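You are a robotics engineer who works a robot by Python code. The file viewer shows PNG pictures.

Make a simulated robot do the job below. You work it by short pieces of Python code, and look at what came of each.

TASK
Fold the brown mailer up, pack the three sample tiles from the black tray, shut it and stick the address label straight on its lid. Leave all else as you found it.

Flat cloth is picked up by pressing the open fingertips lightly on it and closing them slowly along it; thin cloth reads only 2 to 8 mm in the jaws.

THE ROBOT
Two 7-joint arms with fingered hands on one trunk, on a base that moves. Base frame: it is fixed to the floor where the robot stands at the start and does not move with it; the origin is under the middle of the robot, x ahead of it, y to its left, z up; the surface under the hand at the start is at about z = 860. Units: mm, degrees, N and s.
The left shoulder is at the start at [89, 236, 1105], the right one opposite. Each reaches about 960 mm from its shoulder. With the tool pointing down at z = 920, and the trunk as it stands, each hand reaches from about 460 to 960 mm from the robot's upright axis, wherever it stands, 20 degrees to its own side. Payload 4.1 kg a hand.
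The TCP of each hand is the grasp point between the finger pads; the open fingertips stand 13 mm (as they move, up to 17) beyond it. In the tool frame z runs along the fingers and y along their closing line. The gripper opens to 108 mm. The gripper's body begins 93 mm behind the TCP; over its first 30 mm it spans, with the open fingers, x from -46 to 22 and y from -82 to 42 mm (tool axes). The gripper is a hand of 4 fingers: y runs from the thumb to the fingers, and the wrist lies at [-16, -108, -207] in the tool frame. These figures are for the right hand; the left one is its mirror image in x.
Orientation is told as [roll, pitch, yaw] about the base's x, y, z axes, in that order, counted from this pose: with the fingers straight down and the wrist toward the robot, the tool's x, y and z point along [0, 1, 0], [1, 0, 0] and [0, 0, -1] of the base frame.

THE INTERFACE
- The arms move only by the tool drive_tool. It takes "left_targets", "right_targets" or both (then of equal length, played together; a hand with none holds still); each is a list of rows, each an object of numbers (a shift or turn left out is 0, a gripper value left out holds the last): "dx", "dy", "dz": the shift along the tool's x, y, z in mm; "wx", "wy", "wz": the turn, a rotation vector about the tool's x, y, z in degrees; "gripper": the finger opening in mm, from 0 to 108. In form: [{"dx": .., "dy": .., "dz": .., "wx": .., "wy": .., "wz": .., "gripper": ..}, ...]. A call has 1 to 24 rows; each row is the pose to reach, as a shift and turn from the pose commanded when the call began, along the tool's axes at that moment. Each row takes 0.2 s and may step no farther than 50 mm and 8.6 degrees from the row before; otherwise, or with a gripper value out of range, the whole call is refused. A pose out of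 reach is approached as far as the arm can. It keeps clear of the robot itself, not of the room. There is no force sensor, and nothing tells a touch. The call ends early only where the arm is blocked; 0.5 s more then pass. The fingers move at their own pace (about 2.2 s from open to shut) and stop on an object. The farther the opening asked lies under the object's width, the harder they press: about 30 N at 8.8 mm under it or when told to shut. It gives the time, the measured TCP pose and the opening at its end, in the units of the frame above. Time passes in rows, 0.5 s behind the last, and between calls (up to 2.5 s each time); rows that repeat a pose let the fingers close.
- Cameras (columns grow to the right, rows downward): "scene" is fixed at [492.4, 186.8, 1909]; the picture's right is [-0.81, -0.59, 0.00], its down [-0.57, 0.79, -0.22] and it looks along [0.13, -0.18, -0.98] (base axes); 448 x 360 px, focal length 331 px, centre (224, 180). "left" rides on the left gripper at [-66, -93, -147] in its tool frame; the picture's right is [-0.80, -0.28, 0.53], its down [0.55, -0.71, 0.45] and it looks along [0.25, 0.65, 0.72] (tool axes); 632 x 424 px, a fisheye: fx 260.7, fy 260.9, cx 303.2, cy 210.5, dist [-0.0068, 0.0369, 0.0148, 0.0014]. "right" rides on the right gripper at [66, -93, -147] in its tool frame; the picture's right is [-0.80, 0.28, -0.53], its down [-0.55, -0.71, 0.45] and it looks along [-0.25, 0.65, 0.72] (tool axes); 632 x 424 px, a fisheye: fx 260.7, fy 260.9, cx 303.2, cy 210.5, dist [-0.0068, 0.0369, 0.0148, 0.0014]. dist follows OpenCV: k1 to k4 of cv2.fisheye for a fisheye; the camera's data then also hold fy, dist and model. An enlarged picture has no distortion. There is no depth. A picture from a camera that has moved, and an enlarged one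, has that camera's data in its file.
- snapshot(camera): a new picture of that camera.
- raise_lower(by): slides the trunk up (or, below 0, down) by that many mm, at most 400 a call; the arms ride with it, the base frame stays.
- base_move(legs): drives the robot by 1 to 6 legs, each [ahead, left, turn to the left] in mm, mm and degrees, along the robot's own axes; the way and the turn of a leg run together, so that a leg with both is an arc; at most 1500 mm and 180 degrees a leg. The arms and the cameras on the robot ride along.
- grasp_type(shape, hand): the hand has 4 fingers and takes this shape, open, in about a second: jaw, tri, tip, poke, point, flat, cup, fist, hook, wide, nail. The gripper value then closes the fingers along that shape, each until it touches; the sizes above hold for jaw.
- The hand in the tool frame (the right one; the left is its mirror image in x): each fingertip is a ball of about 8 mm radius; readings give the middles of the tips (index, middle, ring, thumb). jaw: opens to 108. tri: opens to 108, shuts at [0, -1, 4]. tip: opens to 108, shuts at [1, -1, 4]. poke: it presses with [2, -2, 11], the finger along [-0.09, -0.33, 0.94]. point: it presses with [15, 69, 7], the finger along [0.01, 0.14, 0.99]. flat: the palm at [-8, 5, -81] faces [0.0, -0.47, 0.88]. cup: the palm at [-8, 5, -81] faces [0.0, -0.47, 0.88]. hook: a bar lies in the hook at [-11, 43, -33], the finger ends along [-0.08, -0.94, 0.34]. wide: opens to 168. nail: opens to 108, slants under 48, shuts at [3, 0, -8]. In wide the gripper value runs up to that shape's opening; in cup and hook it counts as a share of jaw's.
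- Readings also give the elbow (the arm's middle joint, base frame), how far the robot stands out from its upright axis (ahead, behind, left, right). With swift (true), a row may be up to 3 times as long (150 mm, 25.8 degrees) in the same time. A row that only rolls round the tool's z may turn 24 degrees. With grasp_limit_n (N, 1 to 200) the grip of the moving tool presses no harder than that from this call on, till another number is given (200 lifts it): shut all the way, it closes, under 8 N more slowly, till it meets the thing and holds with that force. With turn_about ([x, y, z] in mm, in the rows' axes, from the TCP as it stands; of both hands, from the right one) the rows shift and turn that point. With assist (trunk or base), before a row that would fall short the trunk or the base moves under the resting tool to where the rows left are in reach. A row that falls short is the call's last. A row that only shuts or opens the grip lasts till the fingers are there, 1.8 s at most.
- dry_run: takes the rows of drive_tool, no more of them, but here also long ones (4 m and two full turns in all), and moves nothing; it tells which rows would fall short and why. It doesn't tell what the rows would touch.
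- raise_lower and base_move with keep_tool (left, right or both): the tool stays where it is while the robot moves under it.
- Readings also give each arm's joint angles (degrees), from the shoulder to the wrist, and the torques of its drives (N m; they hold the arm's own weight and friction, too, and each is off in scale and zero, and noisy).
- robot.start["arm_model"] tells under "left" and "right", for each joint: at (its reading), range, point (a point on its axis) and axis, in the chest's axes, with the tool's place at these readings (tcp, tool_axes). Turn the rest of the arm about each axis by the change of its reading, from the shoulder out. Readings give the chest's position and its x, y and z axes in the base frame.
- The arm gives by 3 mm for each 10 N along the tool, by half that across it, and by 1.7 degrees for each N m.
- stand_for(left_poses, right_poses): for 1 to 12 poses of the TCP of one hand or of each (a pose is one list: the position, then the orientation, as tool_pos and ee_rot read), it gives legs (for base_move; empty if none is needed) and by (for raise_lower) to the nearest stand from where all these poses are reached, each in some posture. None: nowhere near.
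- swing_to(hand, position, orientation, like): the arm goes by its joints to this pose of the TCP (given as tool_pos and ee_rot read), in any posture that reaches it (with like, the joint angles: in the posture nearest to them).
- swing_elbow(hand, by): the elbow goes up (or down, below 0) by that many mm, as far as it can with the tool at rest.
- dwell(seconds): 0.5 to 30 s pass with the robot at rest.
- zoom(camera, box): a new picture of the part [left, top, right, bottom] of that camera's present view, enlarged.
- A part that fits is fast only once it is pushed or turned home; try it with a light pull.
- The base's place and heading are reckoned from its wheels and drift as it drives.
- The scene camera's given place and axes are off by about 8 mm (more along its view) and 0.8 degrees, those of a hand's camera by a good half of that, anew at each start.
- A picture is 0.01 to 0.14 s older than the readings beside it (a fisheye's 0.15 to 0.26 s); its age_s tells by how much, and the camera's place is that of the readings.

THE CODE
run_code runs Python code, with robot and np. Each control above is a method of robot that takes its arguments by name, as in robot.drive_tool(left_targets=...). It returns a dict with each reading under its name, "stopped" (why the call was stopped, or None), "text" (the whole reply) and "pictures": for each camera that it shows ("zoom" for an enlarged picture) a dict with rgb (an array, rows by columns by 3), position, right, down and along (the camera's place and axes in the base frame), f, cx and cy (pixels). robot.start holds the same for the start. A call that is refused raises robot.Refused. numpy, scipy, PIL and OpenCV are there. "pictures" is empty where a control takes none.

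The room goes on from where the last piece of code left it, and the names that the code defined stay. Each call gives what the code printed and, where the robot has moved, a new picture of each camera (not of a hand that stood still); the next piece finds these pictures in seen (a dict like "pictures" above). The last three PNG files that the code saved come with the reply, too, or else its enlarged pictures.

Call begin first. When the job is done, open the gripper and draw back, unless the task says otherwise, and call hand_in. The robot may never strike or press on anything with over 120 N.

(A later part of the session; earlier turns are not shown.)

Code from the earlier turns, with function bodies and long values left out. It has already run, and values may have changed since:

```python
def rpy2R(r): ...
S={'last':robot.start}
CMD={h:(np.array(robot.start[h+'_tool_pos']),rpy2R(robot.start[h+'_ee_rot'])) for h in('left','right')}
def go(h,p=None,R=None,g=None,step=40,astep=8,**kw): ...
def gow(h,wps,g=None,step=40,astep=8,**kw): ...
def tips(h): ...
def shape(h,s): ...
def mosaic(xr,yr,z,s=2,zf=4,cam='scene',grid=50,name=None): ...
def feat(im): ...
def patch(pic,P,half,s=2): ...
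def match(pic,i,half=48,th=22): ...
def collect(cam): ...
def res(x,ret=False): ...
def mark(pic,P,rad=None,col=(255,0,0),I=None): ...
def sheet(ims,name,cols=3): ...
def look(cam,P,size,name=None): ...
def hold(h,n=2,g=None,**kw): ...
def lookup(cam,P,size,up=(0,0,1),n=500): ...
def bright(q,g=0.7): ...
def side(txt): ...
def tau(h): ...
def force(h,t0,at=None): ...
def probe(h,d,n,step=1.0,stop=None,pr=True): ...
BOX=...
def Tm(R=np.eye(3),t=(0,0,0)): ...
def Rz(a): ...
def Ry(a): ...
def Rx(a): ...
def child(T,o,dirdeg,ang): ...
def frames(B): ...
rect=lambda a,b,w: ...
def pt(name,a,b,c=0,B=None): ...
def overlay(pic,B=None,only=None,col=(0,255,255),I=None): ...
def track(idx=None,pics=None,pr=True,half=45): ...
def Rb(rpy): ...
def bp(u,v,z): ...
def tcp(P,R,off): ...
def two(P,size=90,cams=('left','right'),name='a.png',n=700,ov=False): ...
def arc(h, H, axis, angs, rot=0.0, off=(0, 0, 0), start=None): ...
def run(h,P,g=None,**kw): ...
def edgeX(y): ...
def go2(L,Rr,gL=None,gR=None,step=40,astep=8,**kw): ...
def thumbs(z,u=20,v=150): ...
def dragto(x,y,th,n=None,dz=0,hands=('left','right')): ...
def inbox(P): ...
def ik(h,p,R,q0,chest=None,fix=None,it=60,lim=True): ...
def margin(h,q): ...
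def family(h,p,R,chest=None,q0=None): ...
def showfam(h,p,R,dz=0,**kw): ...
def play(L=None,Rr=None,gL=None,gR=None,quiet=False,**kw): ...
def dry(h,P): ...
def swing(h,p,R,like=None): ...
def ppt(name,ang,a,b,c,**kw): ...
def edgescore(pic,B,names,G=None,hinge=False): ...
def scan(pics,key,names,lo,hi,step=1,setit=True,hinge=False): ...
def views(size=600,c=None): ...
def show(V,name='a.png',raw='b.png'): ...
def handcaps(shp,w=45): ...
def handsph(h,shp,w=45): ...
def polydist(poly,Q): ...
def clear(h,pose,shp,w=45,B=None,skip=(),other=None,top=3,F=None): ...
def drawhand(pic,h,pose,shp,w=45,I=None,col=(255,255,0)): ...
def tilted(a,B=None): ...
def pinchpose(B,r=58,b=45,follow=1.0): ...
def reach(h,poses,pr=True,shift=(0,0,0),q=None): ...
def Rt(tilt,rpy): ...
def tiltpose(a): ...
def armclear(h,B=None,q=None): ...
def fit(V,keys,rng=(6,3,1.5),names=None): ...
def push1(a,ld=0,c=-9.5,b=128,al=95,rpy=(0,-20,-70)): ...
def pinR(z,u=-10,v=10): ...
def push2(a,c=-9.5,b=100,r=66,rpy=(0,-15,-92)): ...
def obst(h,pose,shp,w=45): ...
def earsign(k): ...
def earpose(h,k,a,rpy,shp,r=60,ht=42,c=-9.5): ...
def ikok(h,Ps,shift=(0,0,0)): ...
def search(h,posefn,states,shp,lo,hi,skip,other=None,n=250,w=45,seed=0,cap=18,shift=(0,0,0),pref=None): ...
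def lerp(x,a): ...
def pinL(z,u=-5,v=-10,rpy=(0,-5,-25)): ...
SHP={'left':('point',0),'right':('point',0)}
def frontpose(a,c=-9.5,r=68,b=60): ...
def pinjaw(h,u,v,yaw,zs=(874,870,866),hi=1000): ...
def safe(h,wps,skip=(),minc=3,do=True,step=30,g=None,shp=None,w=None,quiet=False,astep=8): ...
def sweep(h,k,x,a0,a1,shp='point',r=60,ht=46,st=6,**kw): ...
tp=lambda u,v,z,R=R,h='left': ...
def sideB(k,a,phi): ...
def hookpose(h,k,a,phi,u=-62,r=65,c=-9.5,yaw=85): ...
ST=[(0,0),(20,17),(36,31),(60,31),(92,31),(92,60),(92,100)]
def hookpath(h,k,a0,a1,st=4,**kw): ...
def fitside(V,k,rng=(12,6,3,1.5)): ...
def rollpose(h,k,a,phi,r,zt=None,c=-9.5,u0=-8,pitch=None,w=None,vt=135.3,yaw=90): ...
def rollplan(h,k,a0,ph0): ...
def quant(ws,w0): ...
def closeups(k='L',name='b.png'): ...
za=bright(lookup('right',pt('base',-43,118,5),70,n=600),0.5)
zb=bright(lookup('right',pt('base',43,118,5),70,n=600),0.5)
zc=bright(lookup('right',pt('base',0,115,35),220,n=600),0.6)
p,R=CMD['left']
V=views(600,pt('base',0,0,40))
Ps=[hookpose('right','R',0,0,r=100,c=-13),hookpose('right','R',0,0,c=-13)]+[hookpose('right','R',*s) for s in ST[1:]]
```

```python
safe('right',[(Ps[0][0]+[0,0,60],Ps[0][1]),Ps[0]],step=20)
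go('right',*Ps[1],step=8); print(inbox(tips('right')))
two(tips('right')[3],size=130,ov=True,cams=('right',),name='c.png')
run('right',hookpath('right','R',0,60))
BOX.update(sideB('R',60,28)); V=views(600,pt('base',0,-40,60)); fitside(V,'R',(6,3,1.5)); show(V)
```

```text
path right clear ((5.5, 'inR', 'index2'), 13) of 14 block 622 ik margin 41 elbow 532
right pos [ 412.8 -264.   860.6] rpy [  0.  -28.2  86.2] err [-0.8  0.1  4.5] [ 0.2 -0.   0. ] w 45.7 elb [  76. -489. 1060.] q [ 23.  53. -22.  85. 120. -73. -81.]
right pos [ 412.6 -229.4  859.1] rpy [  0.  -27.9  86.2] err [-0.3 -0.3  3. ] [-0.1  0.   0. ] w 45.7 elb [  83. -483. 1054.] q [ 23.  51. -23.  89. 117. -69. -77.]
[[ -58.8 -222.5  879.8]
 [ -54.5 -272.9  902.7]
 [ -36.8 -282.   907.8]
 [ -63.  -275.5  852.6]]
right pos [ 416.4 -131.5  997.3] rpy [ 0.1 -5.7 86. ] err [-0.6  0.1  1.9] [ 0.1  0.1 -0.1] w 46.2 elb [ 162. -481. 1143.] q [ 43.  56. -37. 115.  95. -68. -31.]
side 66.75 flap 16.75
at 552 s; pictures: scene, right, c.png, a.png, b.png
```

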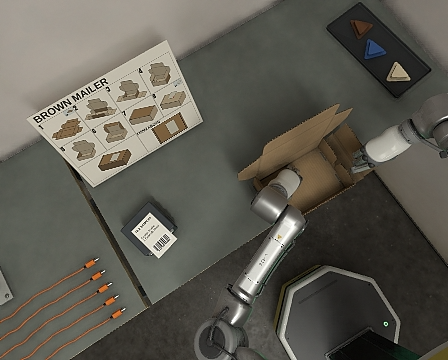

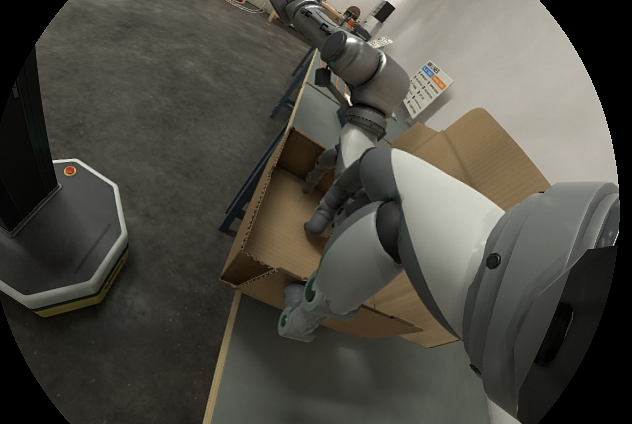

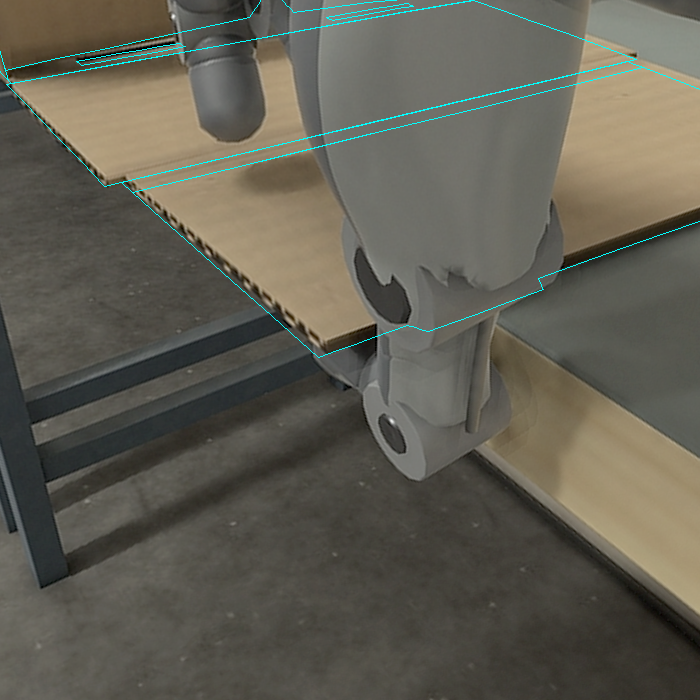

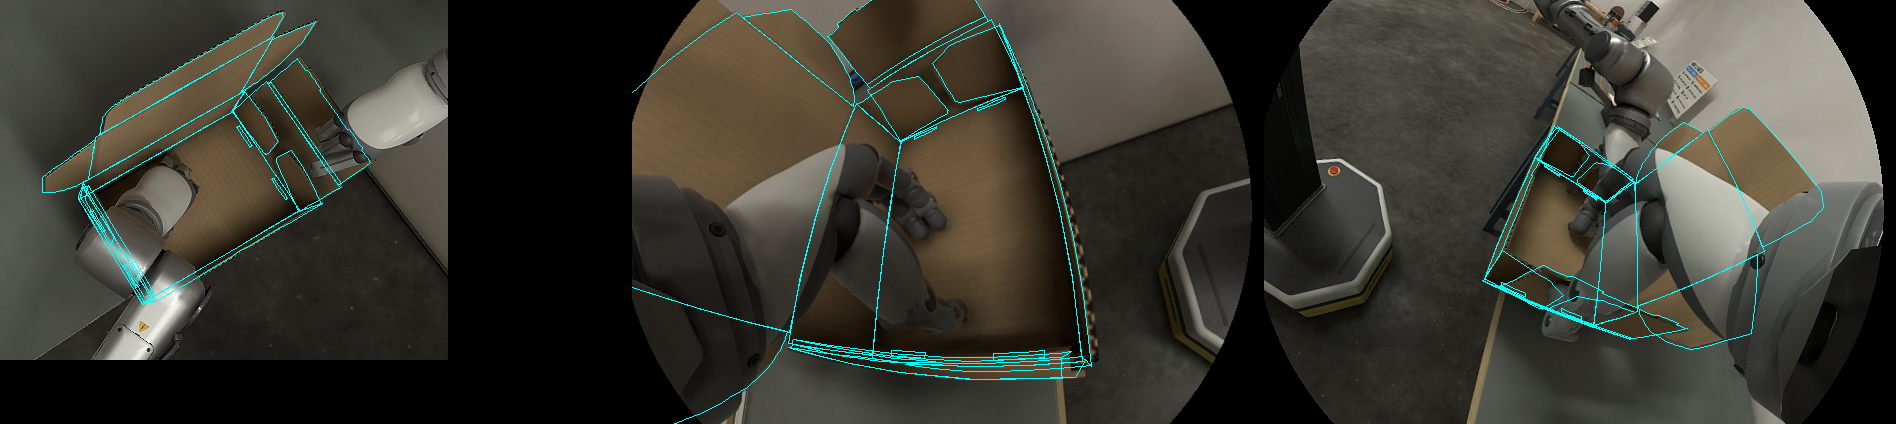

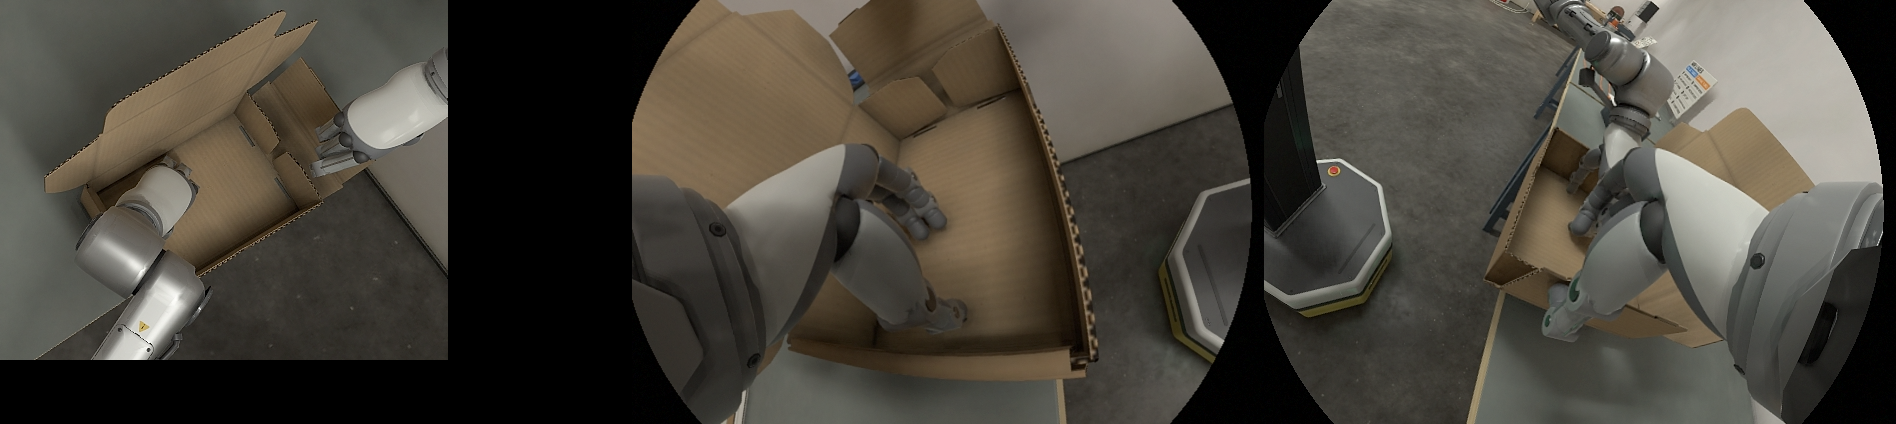

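```python
run('right',hookpath('right','R',64,90))
BOX.update(sideB('R',90,28)); V=views(600,pt('base',0,-40,60)); fitside(V,'R',(4,2)); closeups('R','c.png')
run('right',[hookpose('right','R',91,ph,u=-54,r=63) for ph in np.arange(33,96,5)])
BOX.update(sideB('R',91,93)); V=views(600,pt('base',0,-40,60)); fitside(V,'R',(4,2)); closeups('R')
back=[(91-36*k,93-56*k) for k in np.linspace(0.06,1,16)]
run('right',[hookpose('right','R',a,ph,u=-54,r=63) for a,ph in back])
p,R=CMD['right']; Vb=Rz(BOX['th'])@[0,1,0]
gow('right',[(p+[0,0,55],R),(p-Vb*95+[0,0,55],R)],step=15)
shape('right','jaw'); hold('right',2,76,quiet=True); SHP['right']=('jaw',76)
BOX.update(sideB('R',56,48)); V=views(600,pt('base',0,-40,60)); fitside(V,'R',(8,4,2)); fit(V,['x','y','th'],rng=(2,1)); show(V,raw=None)
```

```text
right pos [ 414.9  -53.8 1002.4] rpy [ 0.1  1.1 86.2] err [-0.5  2.3  3. ] [0.3 0.1 0. ] w 47.2 elb [ 216. -428. 1140.] q [ 52.  48. -45. 116.  84. -72. -17.]
side 95.0 flap 19.0
right pos [415.9 -11.2 937.5] rpy [ 0.  12.6 86.3] err [-0.4  1.5  2.8] [ 0.3 -0.   0.1] w 44.6 elb [ 247. -366. 1124.] q [ 56.  38. -57. 110.  73. -76. -11.]
side 90.0 flap 91.5
right pos [ 419.3 -131.6  992.4] rpy [-0.3 -4.8 86.3] err [0.3 1.5 2.6] [ 0.2 -0.3  0.1] w 45.8 elb [ 166. -480. 1145.] q [ 44.  57. -39. 115.  94. -67. -31.]
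right pos [ 420.3 -228.4 1047.7] rpy [-0.3 -4.8 86.2] err [-0.7 -0.3  2.9] [ 0.2 -0.3  0. ] w 45.8 elb [ 130. -521. 1188.] q [ 42.  66. -29. 111. 108. -74. -41.]
right jaw [[8.7, 57.5, 5.0], [-10.3, 58.1, 5.1], [-27.7, 53.3, 2.2], [-7.7, -58.9, 2.5]] 104.3
side 62.0 flap 52.5
{'x': 468.3, 'y': 16.5, 'th': 1.1}
at 567 s; pictures: scene, right, left, c.png, b.png, a.png
```

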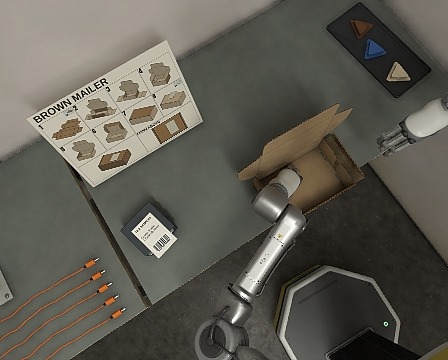

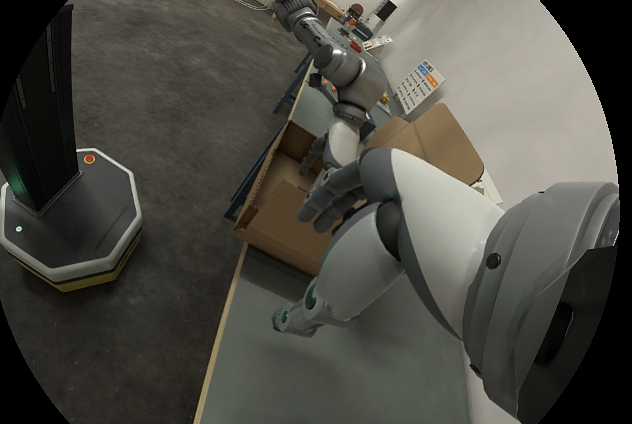

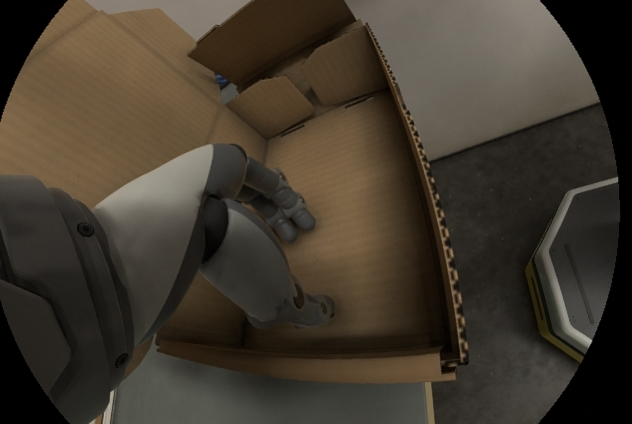

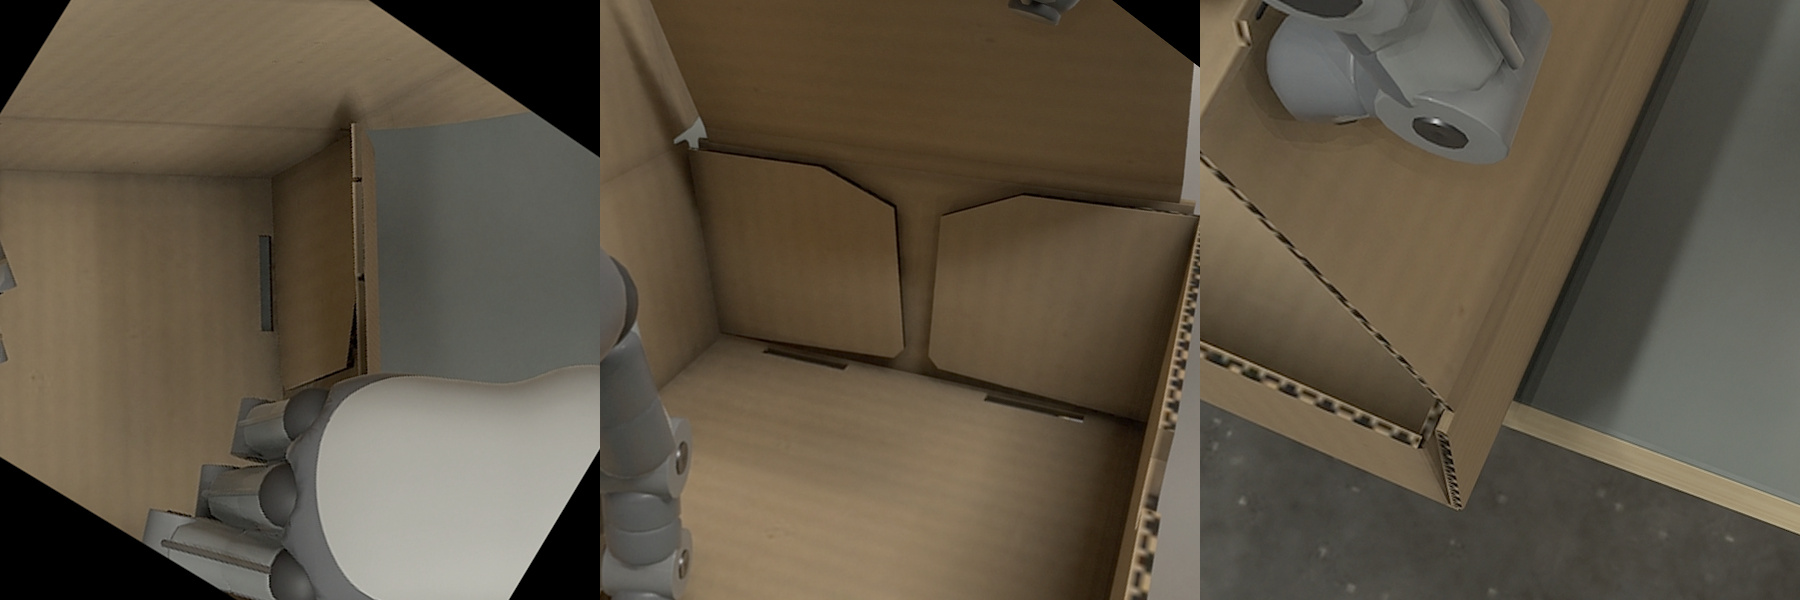

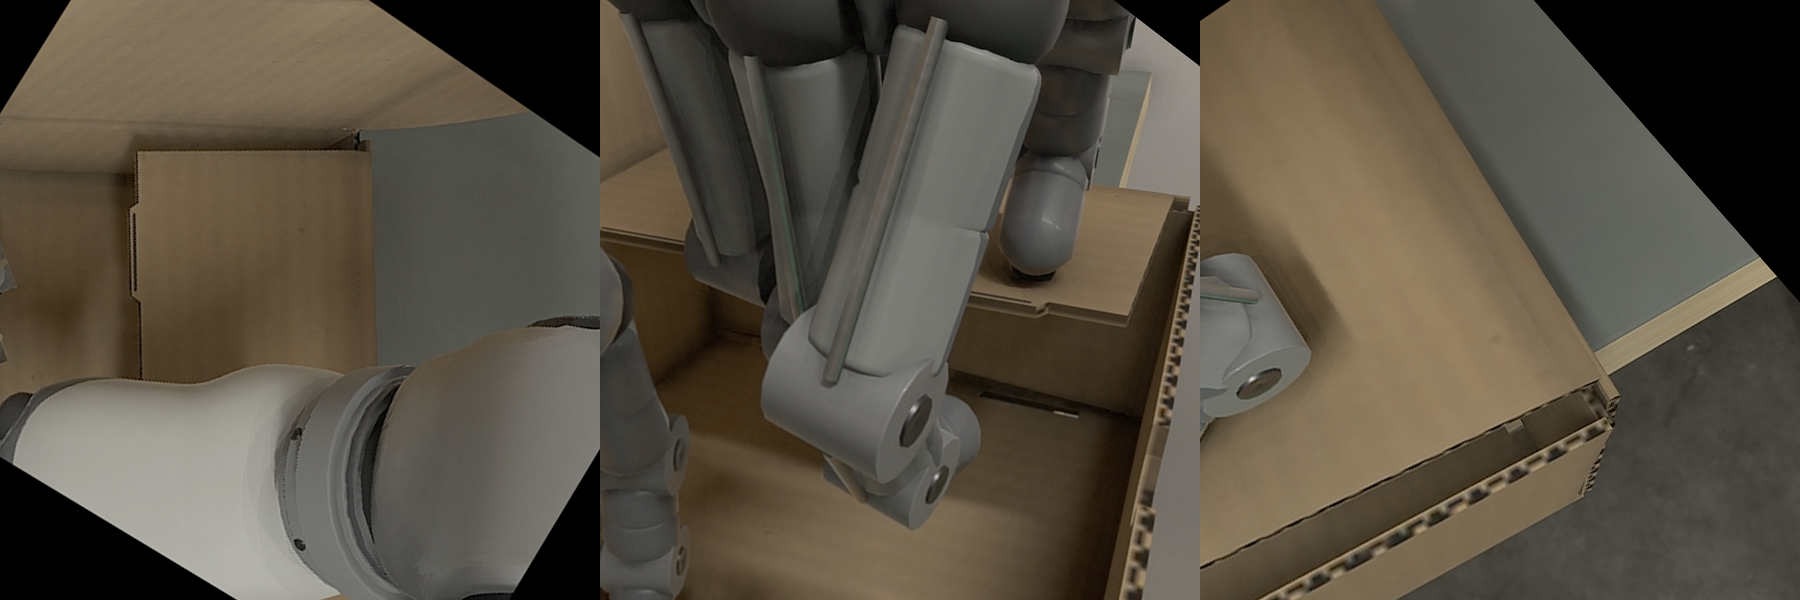

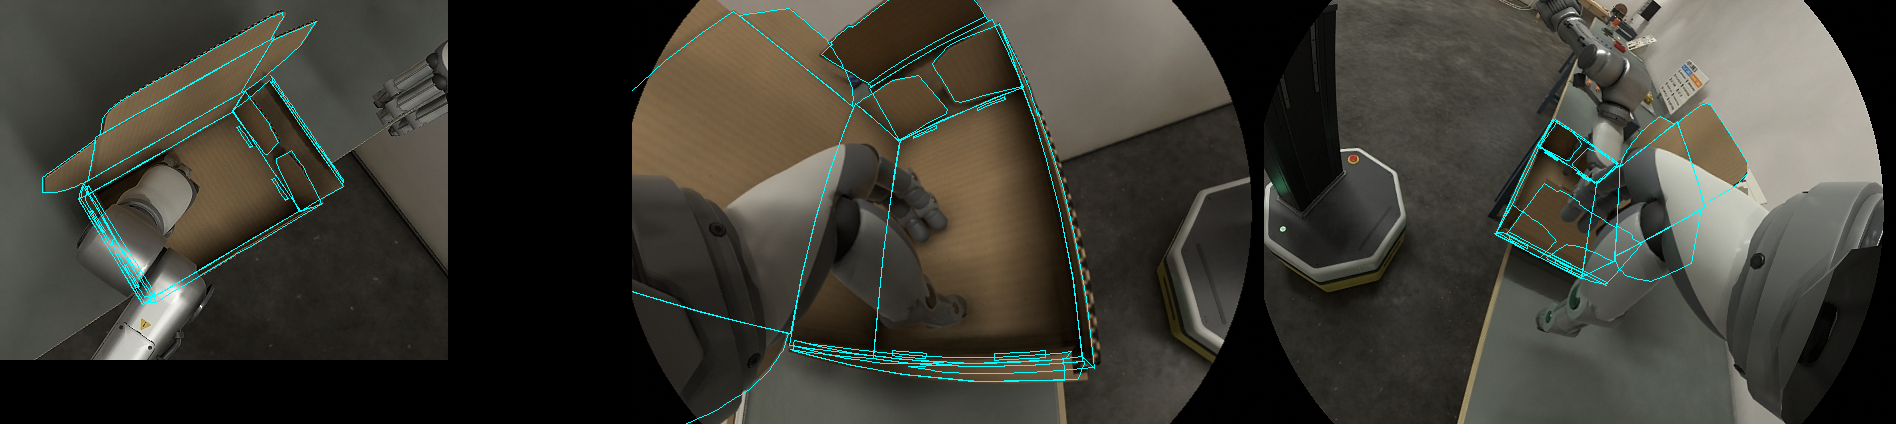

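```python
RP_=rollplan('right','R',62,52)
RP_=[(st,(P[0]+[0,-1.5,-2],P[1]),w) for st,P,w in RP_]
print(min(clear('right',P,'jaw',w,sideB('R',*st),other=(CMD['left'],)+SHP['left'],top=1,skip=[('inR',''),('*','thumb2')])[0] for st,P,w in RP_)); reach('right',[P for st,P,w in RP_[::6]])
P0,_=rollpose('right','R',62,52,61,c=-26,pitch=-22,w=76)
safe('right',[(P0[0]+[0,-10,20],P0[1]),P0],step=20)
ws=quant([w for _,_,w in RP_],76)
go('right',*RP_[0][1],step=7,quiet=True)
run('right',[P for _,P,_ in RP_[1:21]],ws[1:21],grasp_limit_n=25); print(RP_[20][0],inbox(tips('right')))
BOX.update(sideB('R',*RP_[20][0])); robot.dwell(seconds=0.5); closeups('R')
```

```text
(1.2, 'eFR', 'thumb1')
    right ok [ 41.  52. -29.  92. 115. -73. -61.] margin 42 j6 elb [ 161. -470. 1116.]
    right ok [ 41.  46. -32.  94. 111. -67. -58.] margin 48 j6 elb [ 174. -441. 1091.]
    right ok [ 45.  45. -42.  97.  99. -65. -49.] margin 47 j4 elb [ 196. -425. 1101.]
    right ok [ 49.  44. -50.  98.  89. -67. -41.] margin 46 j4 elb [ 213. -414. 1116.]
    right ok [ 51.  45. -53.  97.  85. -69. -39.] margin 46 j6 elb [ 218. -412. 1121.]
path right clear ((17.3, 'inR', 'index2'), 9) of 10 block 536 ik margin 39 elbow 513
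right pos [ 464.2 -188.4  992.1] rpy [  0.3 -21.9  90.9] err [-0.2  1.2  0.9] [-0.1  0.3 -0.1] w 77.7 elb [ 158. -479. 1124.] q [ 40.  54. -27.  93. 116. -74. -61.]
right pos [462.  -93.9 902. ] rpy [ 0.   3.  90.9] err [-0.6  1.8  2.9] [ 0.1  0.  -0.2] w 36.2 elb [ 213. -416. 1114.] q [ 49.  44. -50.  99.  86. -69. -38.]
(90.5, np.int64(154)) [[ -17.1  -86.3  897.2]
 [   0.8  -84.2  896.2]
 [  18.2  -88.2  901.2]
 [  -6.9 -133.3  902.1]]
at 574 s; pictures: scene, right, b.png
```

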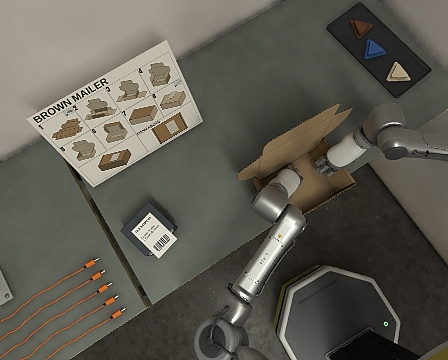

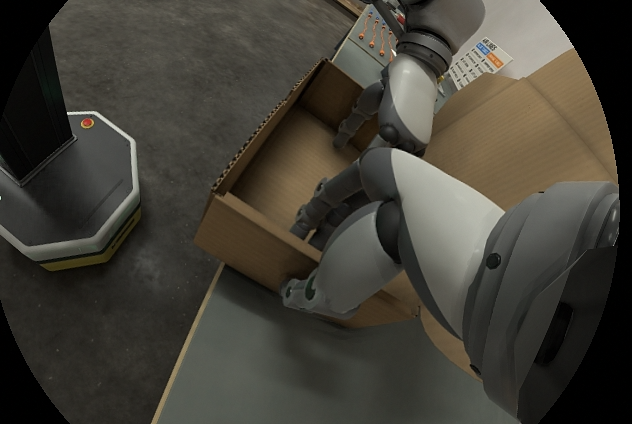

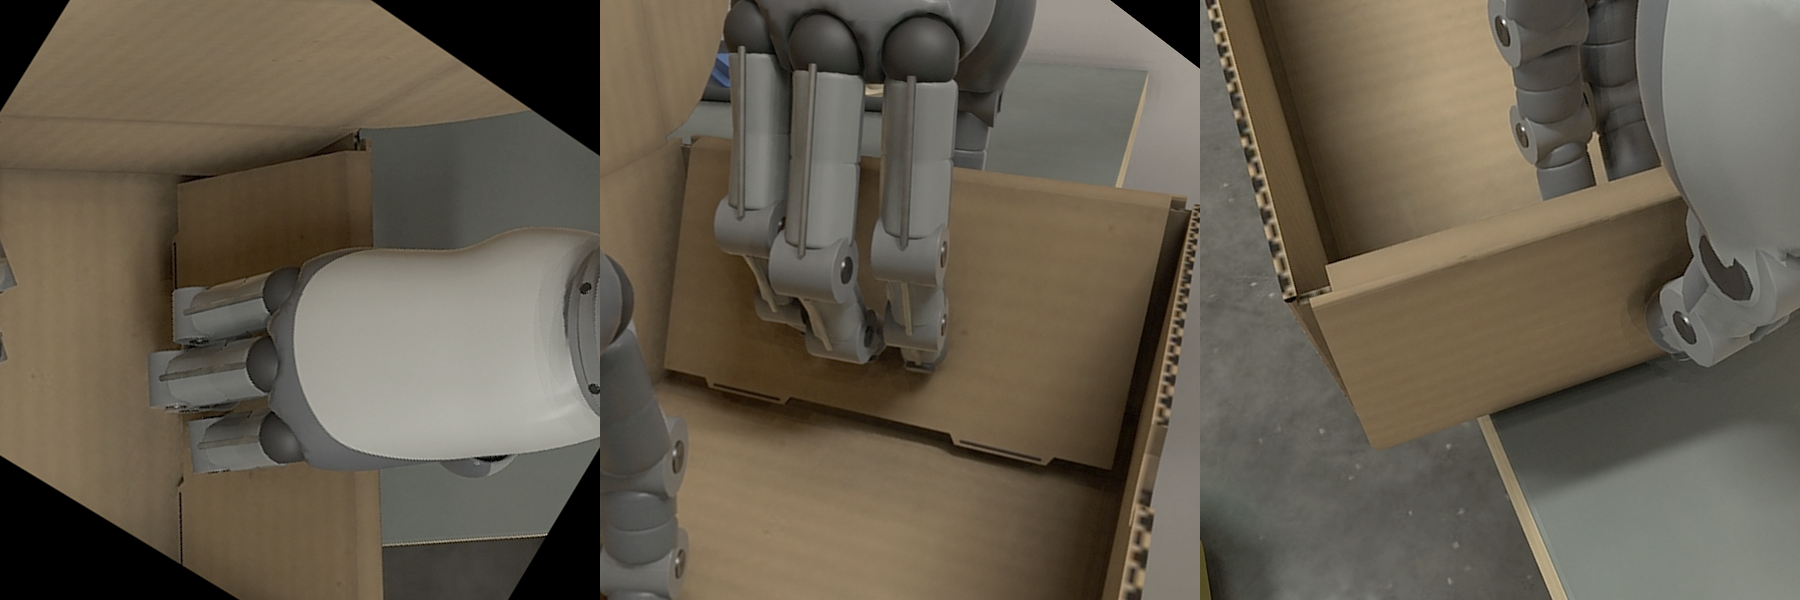

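```python
run('right',[(P[0]-[0,0,k],P[1]) for k,(_,P,_) in zip((2,4,6,7),RP_[21:])],ws[21:])
hold('right',4,0,grasp_limit_n=45); print(inbox(tips('right')))
robot.dwell(seconds=0.5); closeups('R','c.png')
if S['last']['right_width']<15:
    hold('right',2,20,quiet=True); hold('right',2,45); robot.dwell(seconds=1)
    p,R=CMD['right']; go('right',p+[0,0,85],step=15)
    za=bright(lookup('left',pt('base',-43,-118,5),70,n=600),0.5); zb=bright(lookup('left',pt('base',43,-118,5),70,n=600),0.5); zc=bright(lookup('left',pt('base',0,-115,35),220,n=600),0.6)
    sheet([za,zb,zc],'a.png')
```

```text
right pos [ 462.8 -100.1  896.5] rpy [-0.3  5.8 91.1] err [ 0.   6.2 11. ] [ 0.6 -0.3 -0. ] w 27.0 elb [ 216. -411. 1115.] q [ 50.  44. -51.  99.  84. -70. -38.]
right pos [ 462.6 -100.2  897.3] rpy [-0.2  5.7 91.2] err [-0.1  6.1 11.8] [ 0.6 -0.2  0.1] w 25.0 elb [ 216. -411. 1115.] q [ 50.  44. -51.  99.  84. -70. -38.]
[[ -17.1  -98.8  892.5]
 [   1.9  -97.8  892.6]
 [  19.2  -99.6  895.8]
 [  -8.1 -132.8  897.9]]
at 578 s; pictures: scene, right, c.png
```

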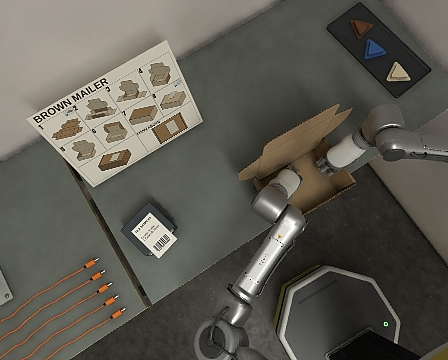

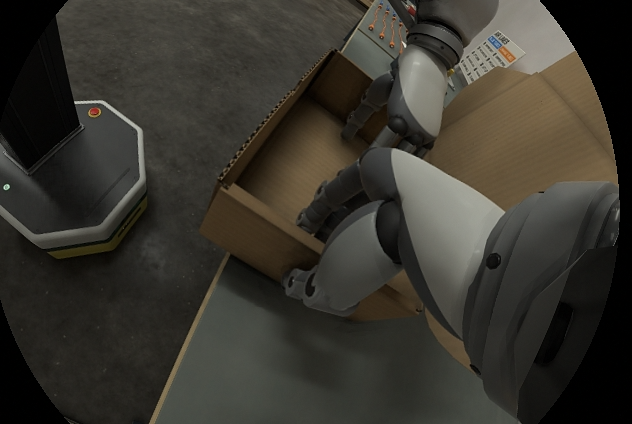

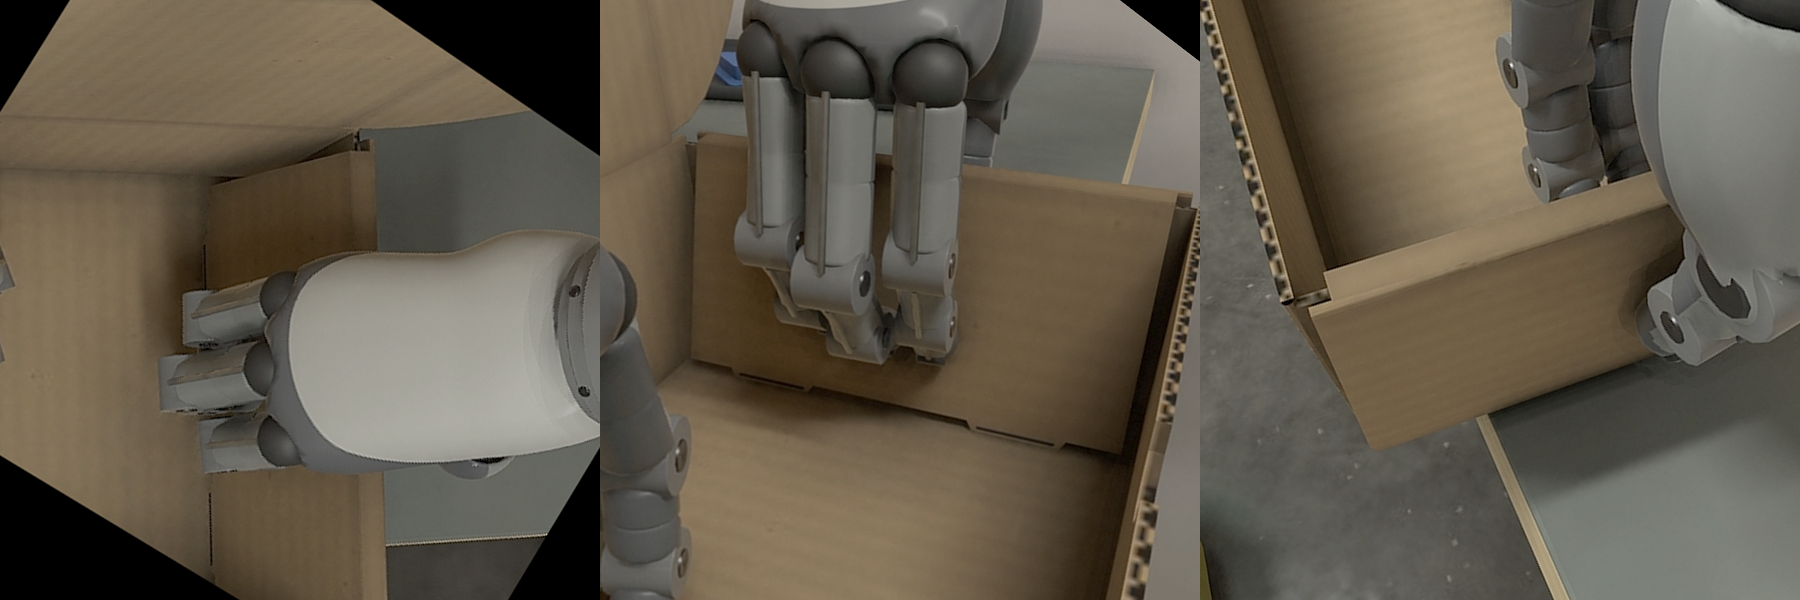

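```python
go('right',CMD['right'][0]+[0,4,8],step=4)
hold('right',2,36); go('right',CMD['right'][0]+[0,0,-6],step=3); print(inbox(tips('right')))
hold('right',4,0,grasp_limit_n=60); print(inbox(tips('right')))
robot.dwell(seconds=0.5); closeups('R','c.png')
```

```text
right pos [ 463.6 -101.   896.9] rpy [ 0.   6.2 91.2] err [0.9 1.2 3.4] [0.1 0.  0. ] w 22.1 elb [ 218. -410. 1117.] q [ 50.  44. -51.  99.  84. -71. -37.]
right pos [ 462.3 -100.1  895.9] rpy [ 0.   6.3 91.1] err [-0.4  2.2  2.4] [ 0.  0. -0.] w 36.6 elb [ 218. -410. 1117.] q [ 50.  44. -52.  99.  84. -70. -37.]
right pos [ 461.8 -100.9  889.5] rpy [ 0.   6.3 91.1] err [-0.9  1.4  2. ] [ 0.  0. -0.] w 36.3 elb [ 216. -410. 1115.] q [ 50.  44. -52.  99.  84. -70. -37.]
[[ -17.5  -92.9  882.1]
 [   1.3  -92.2  882.7]
 [  18.8  -91.1  886.6]
 [  -6.7 -143.4  888.7]]
right pos [ 462.1 -102.1  889.1] rpy [ 0.   6.5 91. ] err [-0.6  0.2  1.6] [-0.2 -0.  -0.1] w 11.6 elb [ 216. -411. 1115.] q [ 50.  44. -52.  99.  84. -70. -37.]
[[ -19.  -108.9  884.6]
 [   1.6 -107.6  886.1]
 [  19.  -107.1  889. ]
 [ -10.2 -127.6  889.5]]
at 584 s; pictures: scene, right, c.png
```

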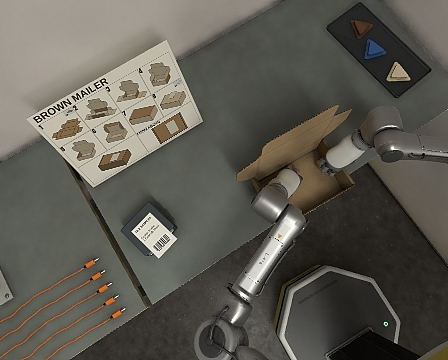

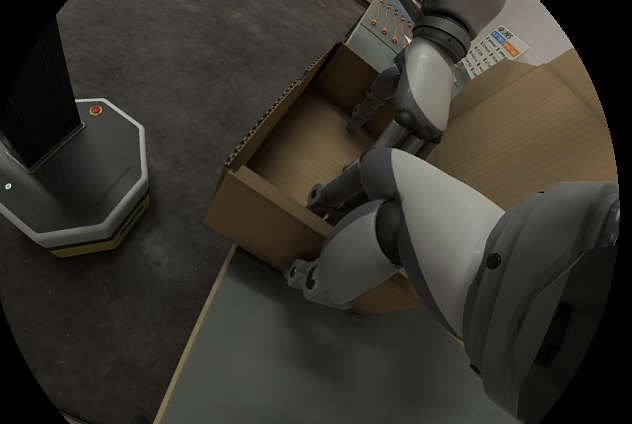

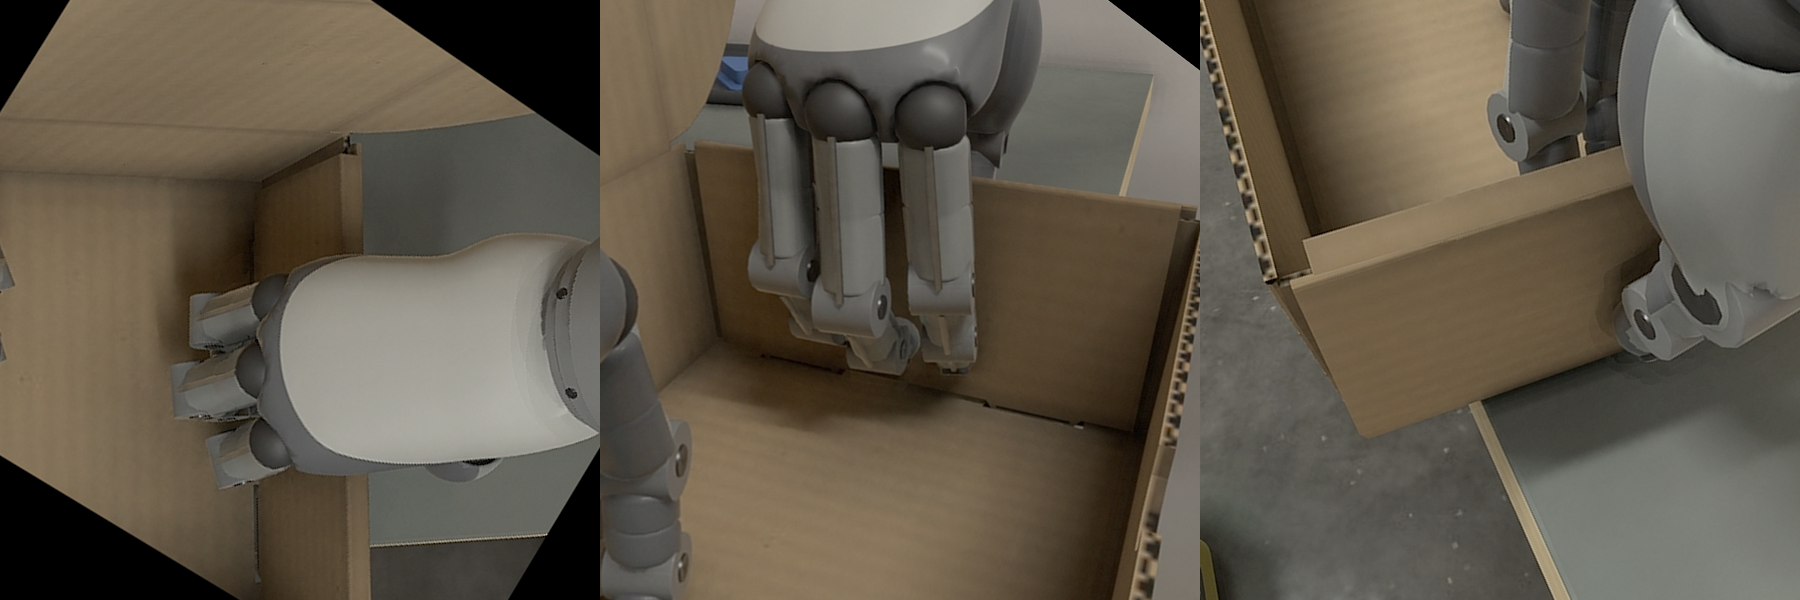

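```python
hold('right',2,20,quiet=True); hold('right',2,45); robot.dwell(seconds=1)
BOX.update(sideB('R',90,180)); BOX.update(eFR=90,eBR=90); SHP['right']=('jaw',45)
p,R=CMD['right']; gow('right',[(p+[0,0,90],R),(bp(-30,-170,1000),Rb([0,0,75]))],step=20)
za=bright(lookup('left',pt('base',-43,-116,5),70,n=600),0.5); zb=bright(lookup('left',pt('base',43,-116,5),70,n=600),0.5); zc=bright(lookup('left',pt('base',0,-115,35),220,n=600),0.6)
p,R=CMD['left']; gow('left',[(p+[0,0,15],R),(p+[0,-5,30],R),(p+[0,-5,110],R),(bp(-30,170,1000),Rb([0,0,-75]))],step=20)
robot.dwell(seconds=0.5)
zd=bright(lookup('right',pt('base',-43,120,5),70,n=600),0.5); ze=bright(lookup('right',pt('base',43,120,5),70,n=600),0.5); zf=bright(lookup('right',pt('base',0,115,35),220,n=600),0.6)
sheet([za,zb,zc,zd,ze,zf],'b.png')
V=views(500,pt('base',0,0,60)); fit(V,['x','y','th','front','back','lid'],rng=(4,2,1)); show(V,raw=None)
```

```text
right pos [ 462.7 -101.7  891. ] rpy [ 0.1  6.5 91.1] err [0.  0.6 3.5] [-0.2  0.1 -0.1] w 44.8 elb [ 216. -411. 1113.] q [ 50.  44. -52.  99.  84. -70. -37.]
right pos [ 440.6 -154.1 1002.3] rpy [ 0.   0.2 76.3] err [-1.1 -0.   2.3] [-0.2  0.   0.1] w 45.2 elb [ 169. -488. 1163.] q [ 47.  59. -41. 114.  89. -67. -20.]
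left pos [435.8 186.6 999.8] rpy [  0.    0.  -74.2] err [ 0.9  0.7 -0.2] [ 0.   0.  -0.3] w 59.6 elb [ 181.  540. 1166.] q [ 50.  56. -46. 116.  84. -65. -13.]
{'x': 466.0, 'y': 20.7, 'th': 0.8, 'front': 88.7, 'back': 87.2, 'lid': -1.0}
at 594 s; pictures: scene, right, left, b.png, a.png
```

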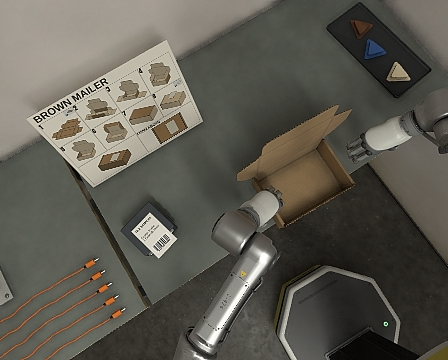

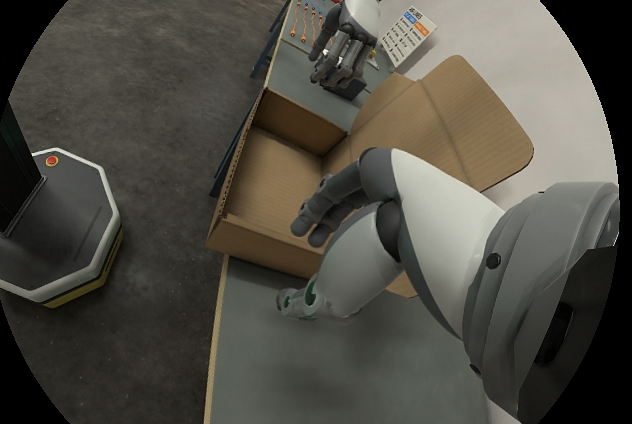

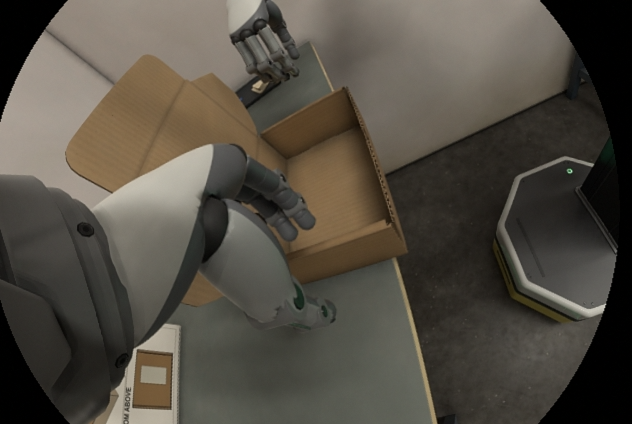

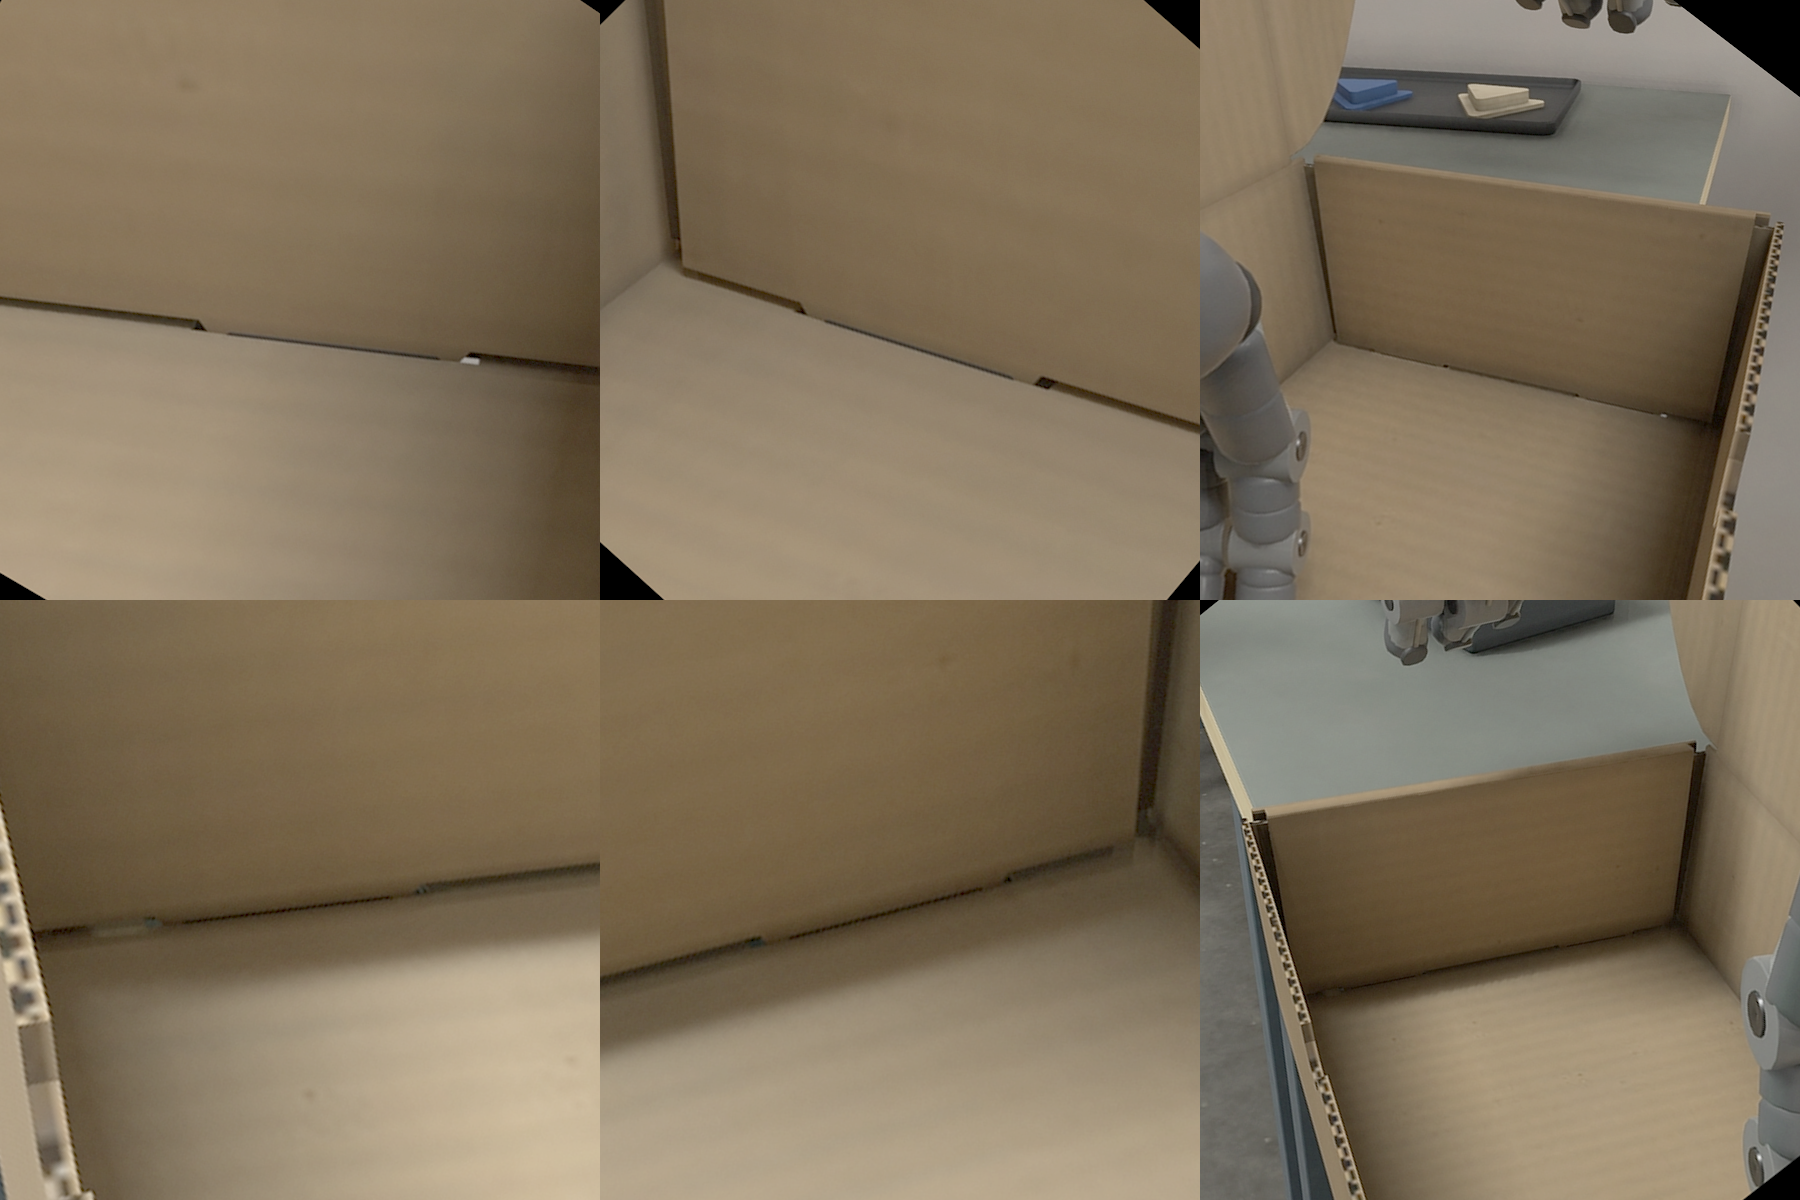

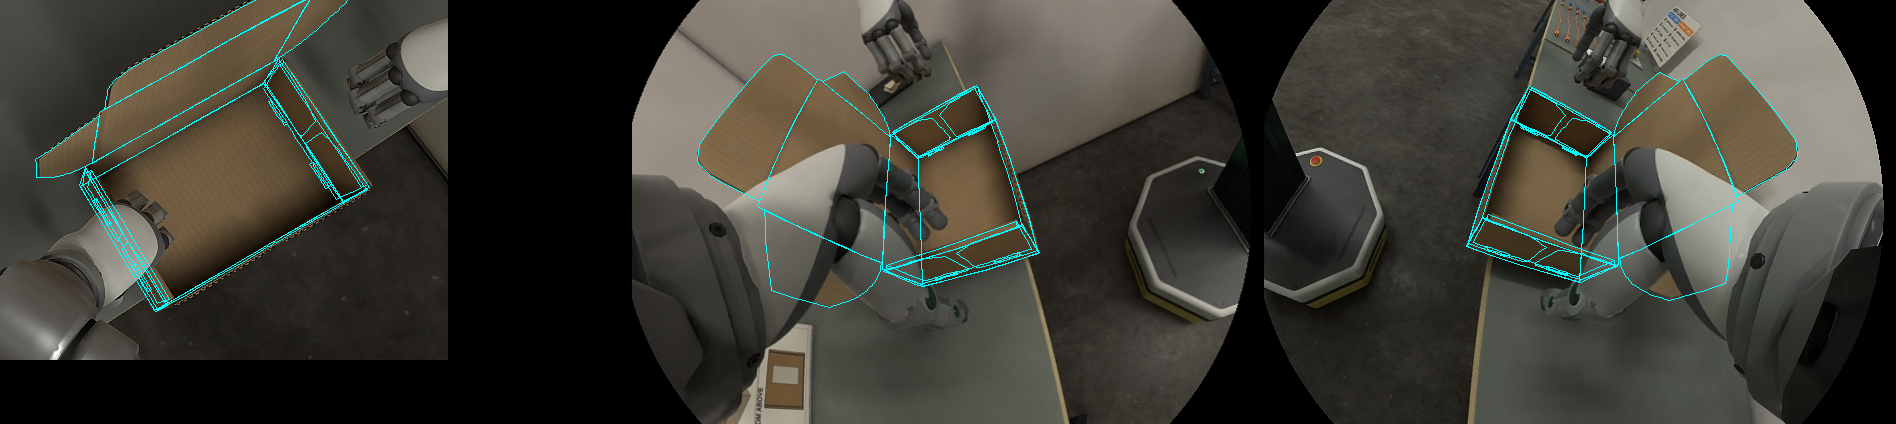

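```python
SHP['left']=('jaw',60)
safe('left',[(bp(-20,250,1030),Rb([0,0,-45]))],quiet=True)
Rg=Rb([0,0,90]); safe('right',[(bp(-10,-122.5,985),Rg),(bp(-10,-122.5,912),Rg)],quiet=True)
hold('right',3,0,grasp_limit_n=15)
go('right',CMD['right'][0]+[0,0,2],quiet=True)
reach('right',[(np.array([560+8,-10-122,914.]),rpy2R([0,0,94]))])
dragto(560,-10,3,hands=('right',))
hold('right',2,45,quiet=True); p,R=CMD['right']; gow('right',[(p+[0,0,75],R),(p+[-40,-100,90],rpy2R([0,0,30]))],step=25)
V=views(500,pt('base',0,0,60)); fit(V,['x','y','th','front','back','lid'],rng=(8,4,2,1)); show(V,raw=None)
MT=mosaic((530,950),(-640,-340),878,s=2.5,zf=5,name='b.png',grid=20)
```

```text
path left clear ((53.9, 'dustL', 'ring0'), 5) of 10 block 139 ik margin 21 elbow 588
path right clear ((17.7, 'sideR', 'thumb2'), 10) of 14 block 440 ik margin 35 elbow 459
right pos [ 458.1 -101.1  914.5] rpy [-0.1  0.  90.9] err [0.5 0.8 2.5] [ 0.  -0.1  0.1] w 4.2 elb [ 203. -426. 1114.] q [ 48.  47. -47. 101.  89. -68. -39.]
    right ok [ 60.  36. -47.  65.  98. -77. -64.] margin 38 j6 elb [ 266. -348. 1147.]
right pos [ 555.1 -130.6  915.1] rpy [ 0.1 -0.2 93.1] err [-1.3  2.2  1.1] [0.2 0.1 0.1] w 2.7 elb [ 257. -369. 1139.] q [ 57.  39. -46.  73.  96. -76. -59.]
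right pos [ 515.4 -232.  1006.2] rpy [ 0.2 -0.3 29.9] err [-1.   0.9  2.2] [ 0.3 -0.2 -0.1] w 43.7 elb [ 149. -500. 1166.] q [ 44.  62. -42. 112.  60. -63.  25.]
{'x': 567.1, 'y': -12.1, 'th': -0.0, 'front': 88.2, 'back': 87.2, 'lid': -1.0}
at 610 s; pictures: scene, right, left, a.png, b.png
```

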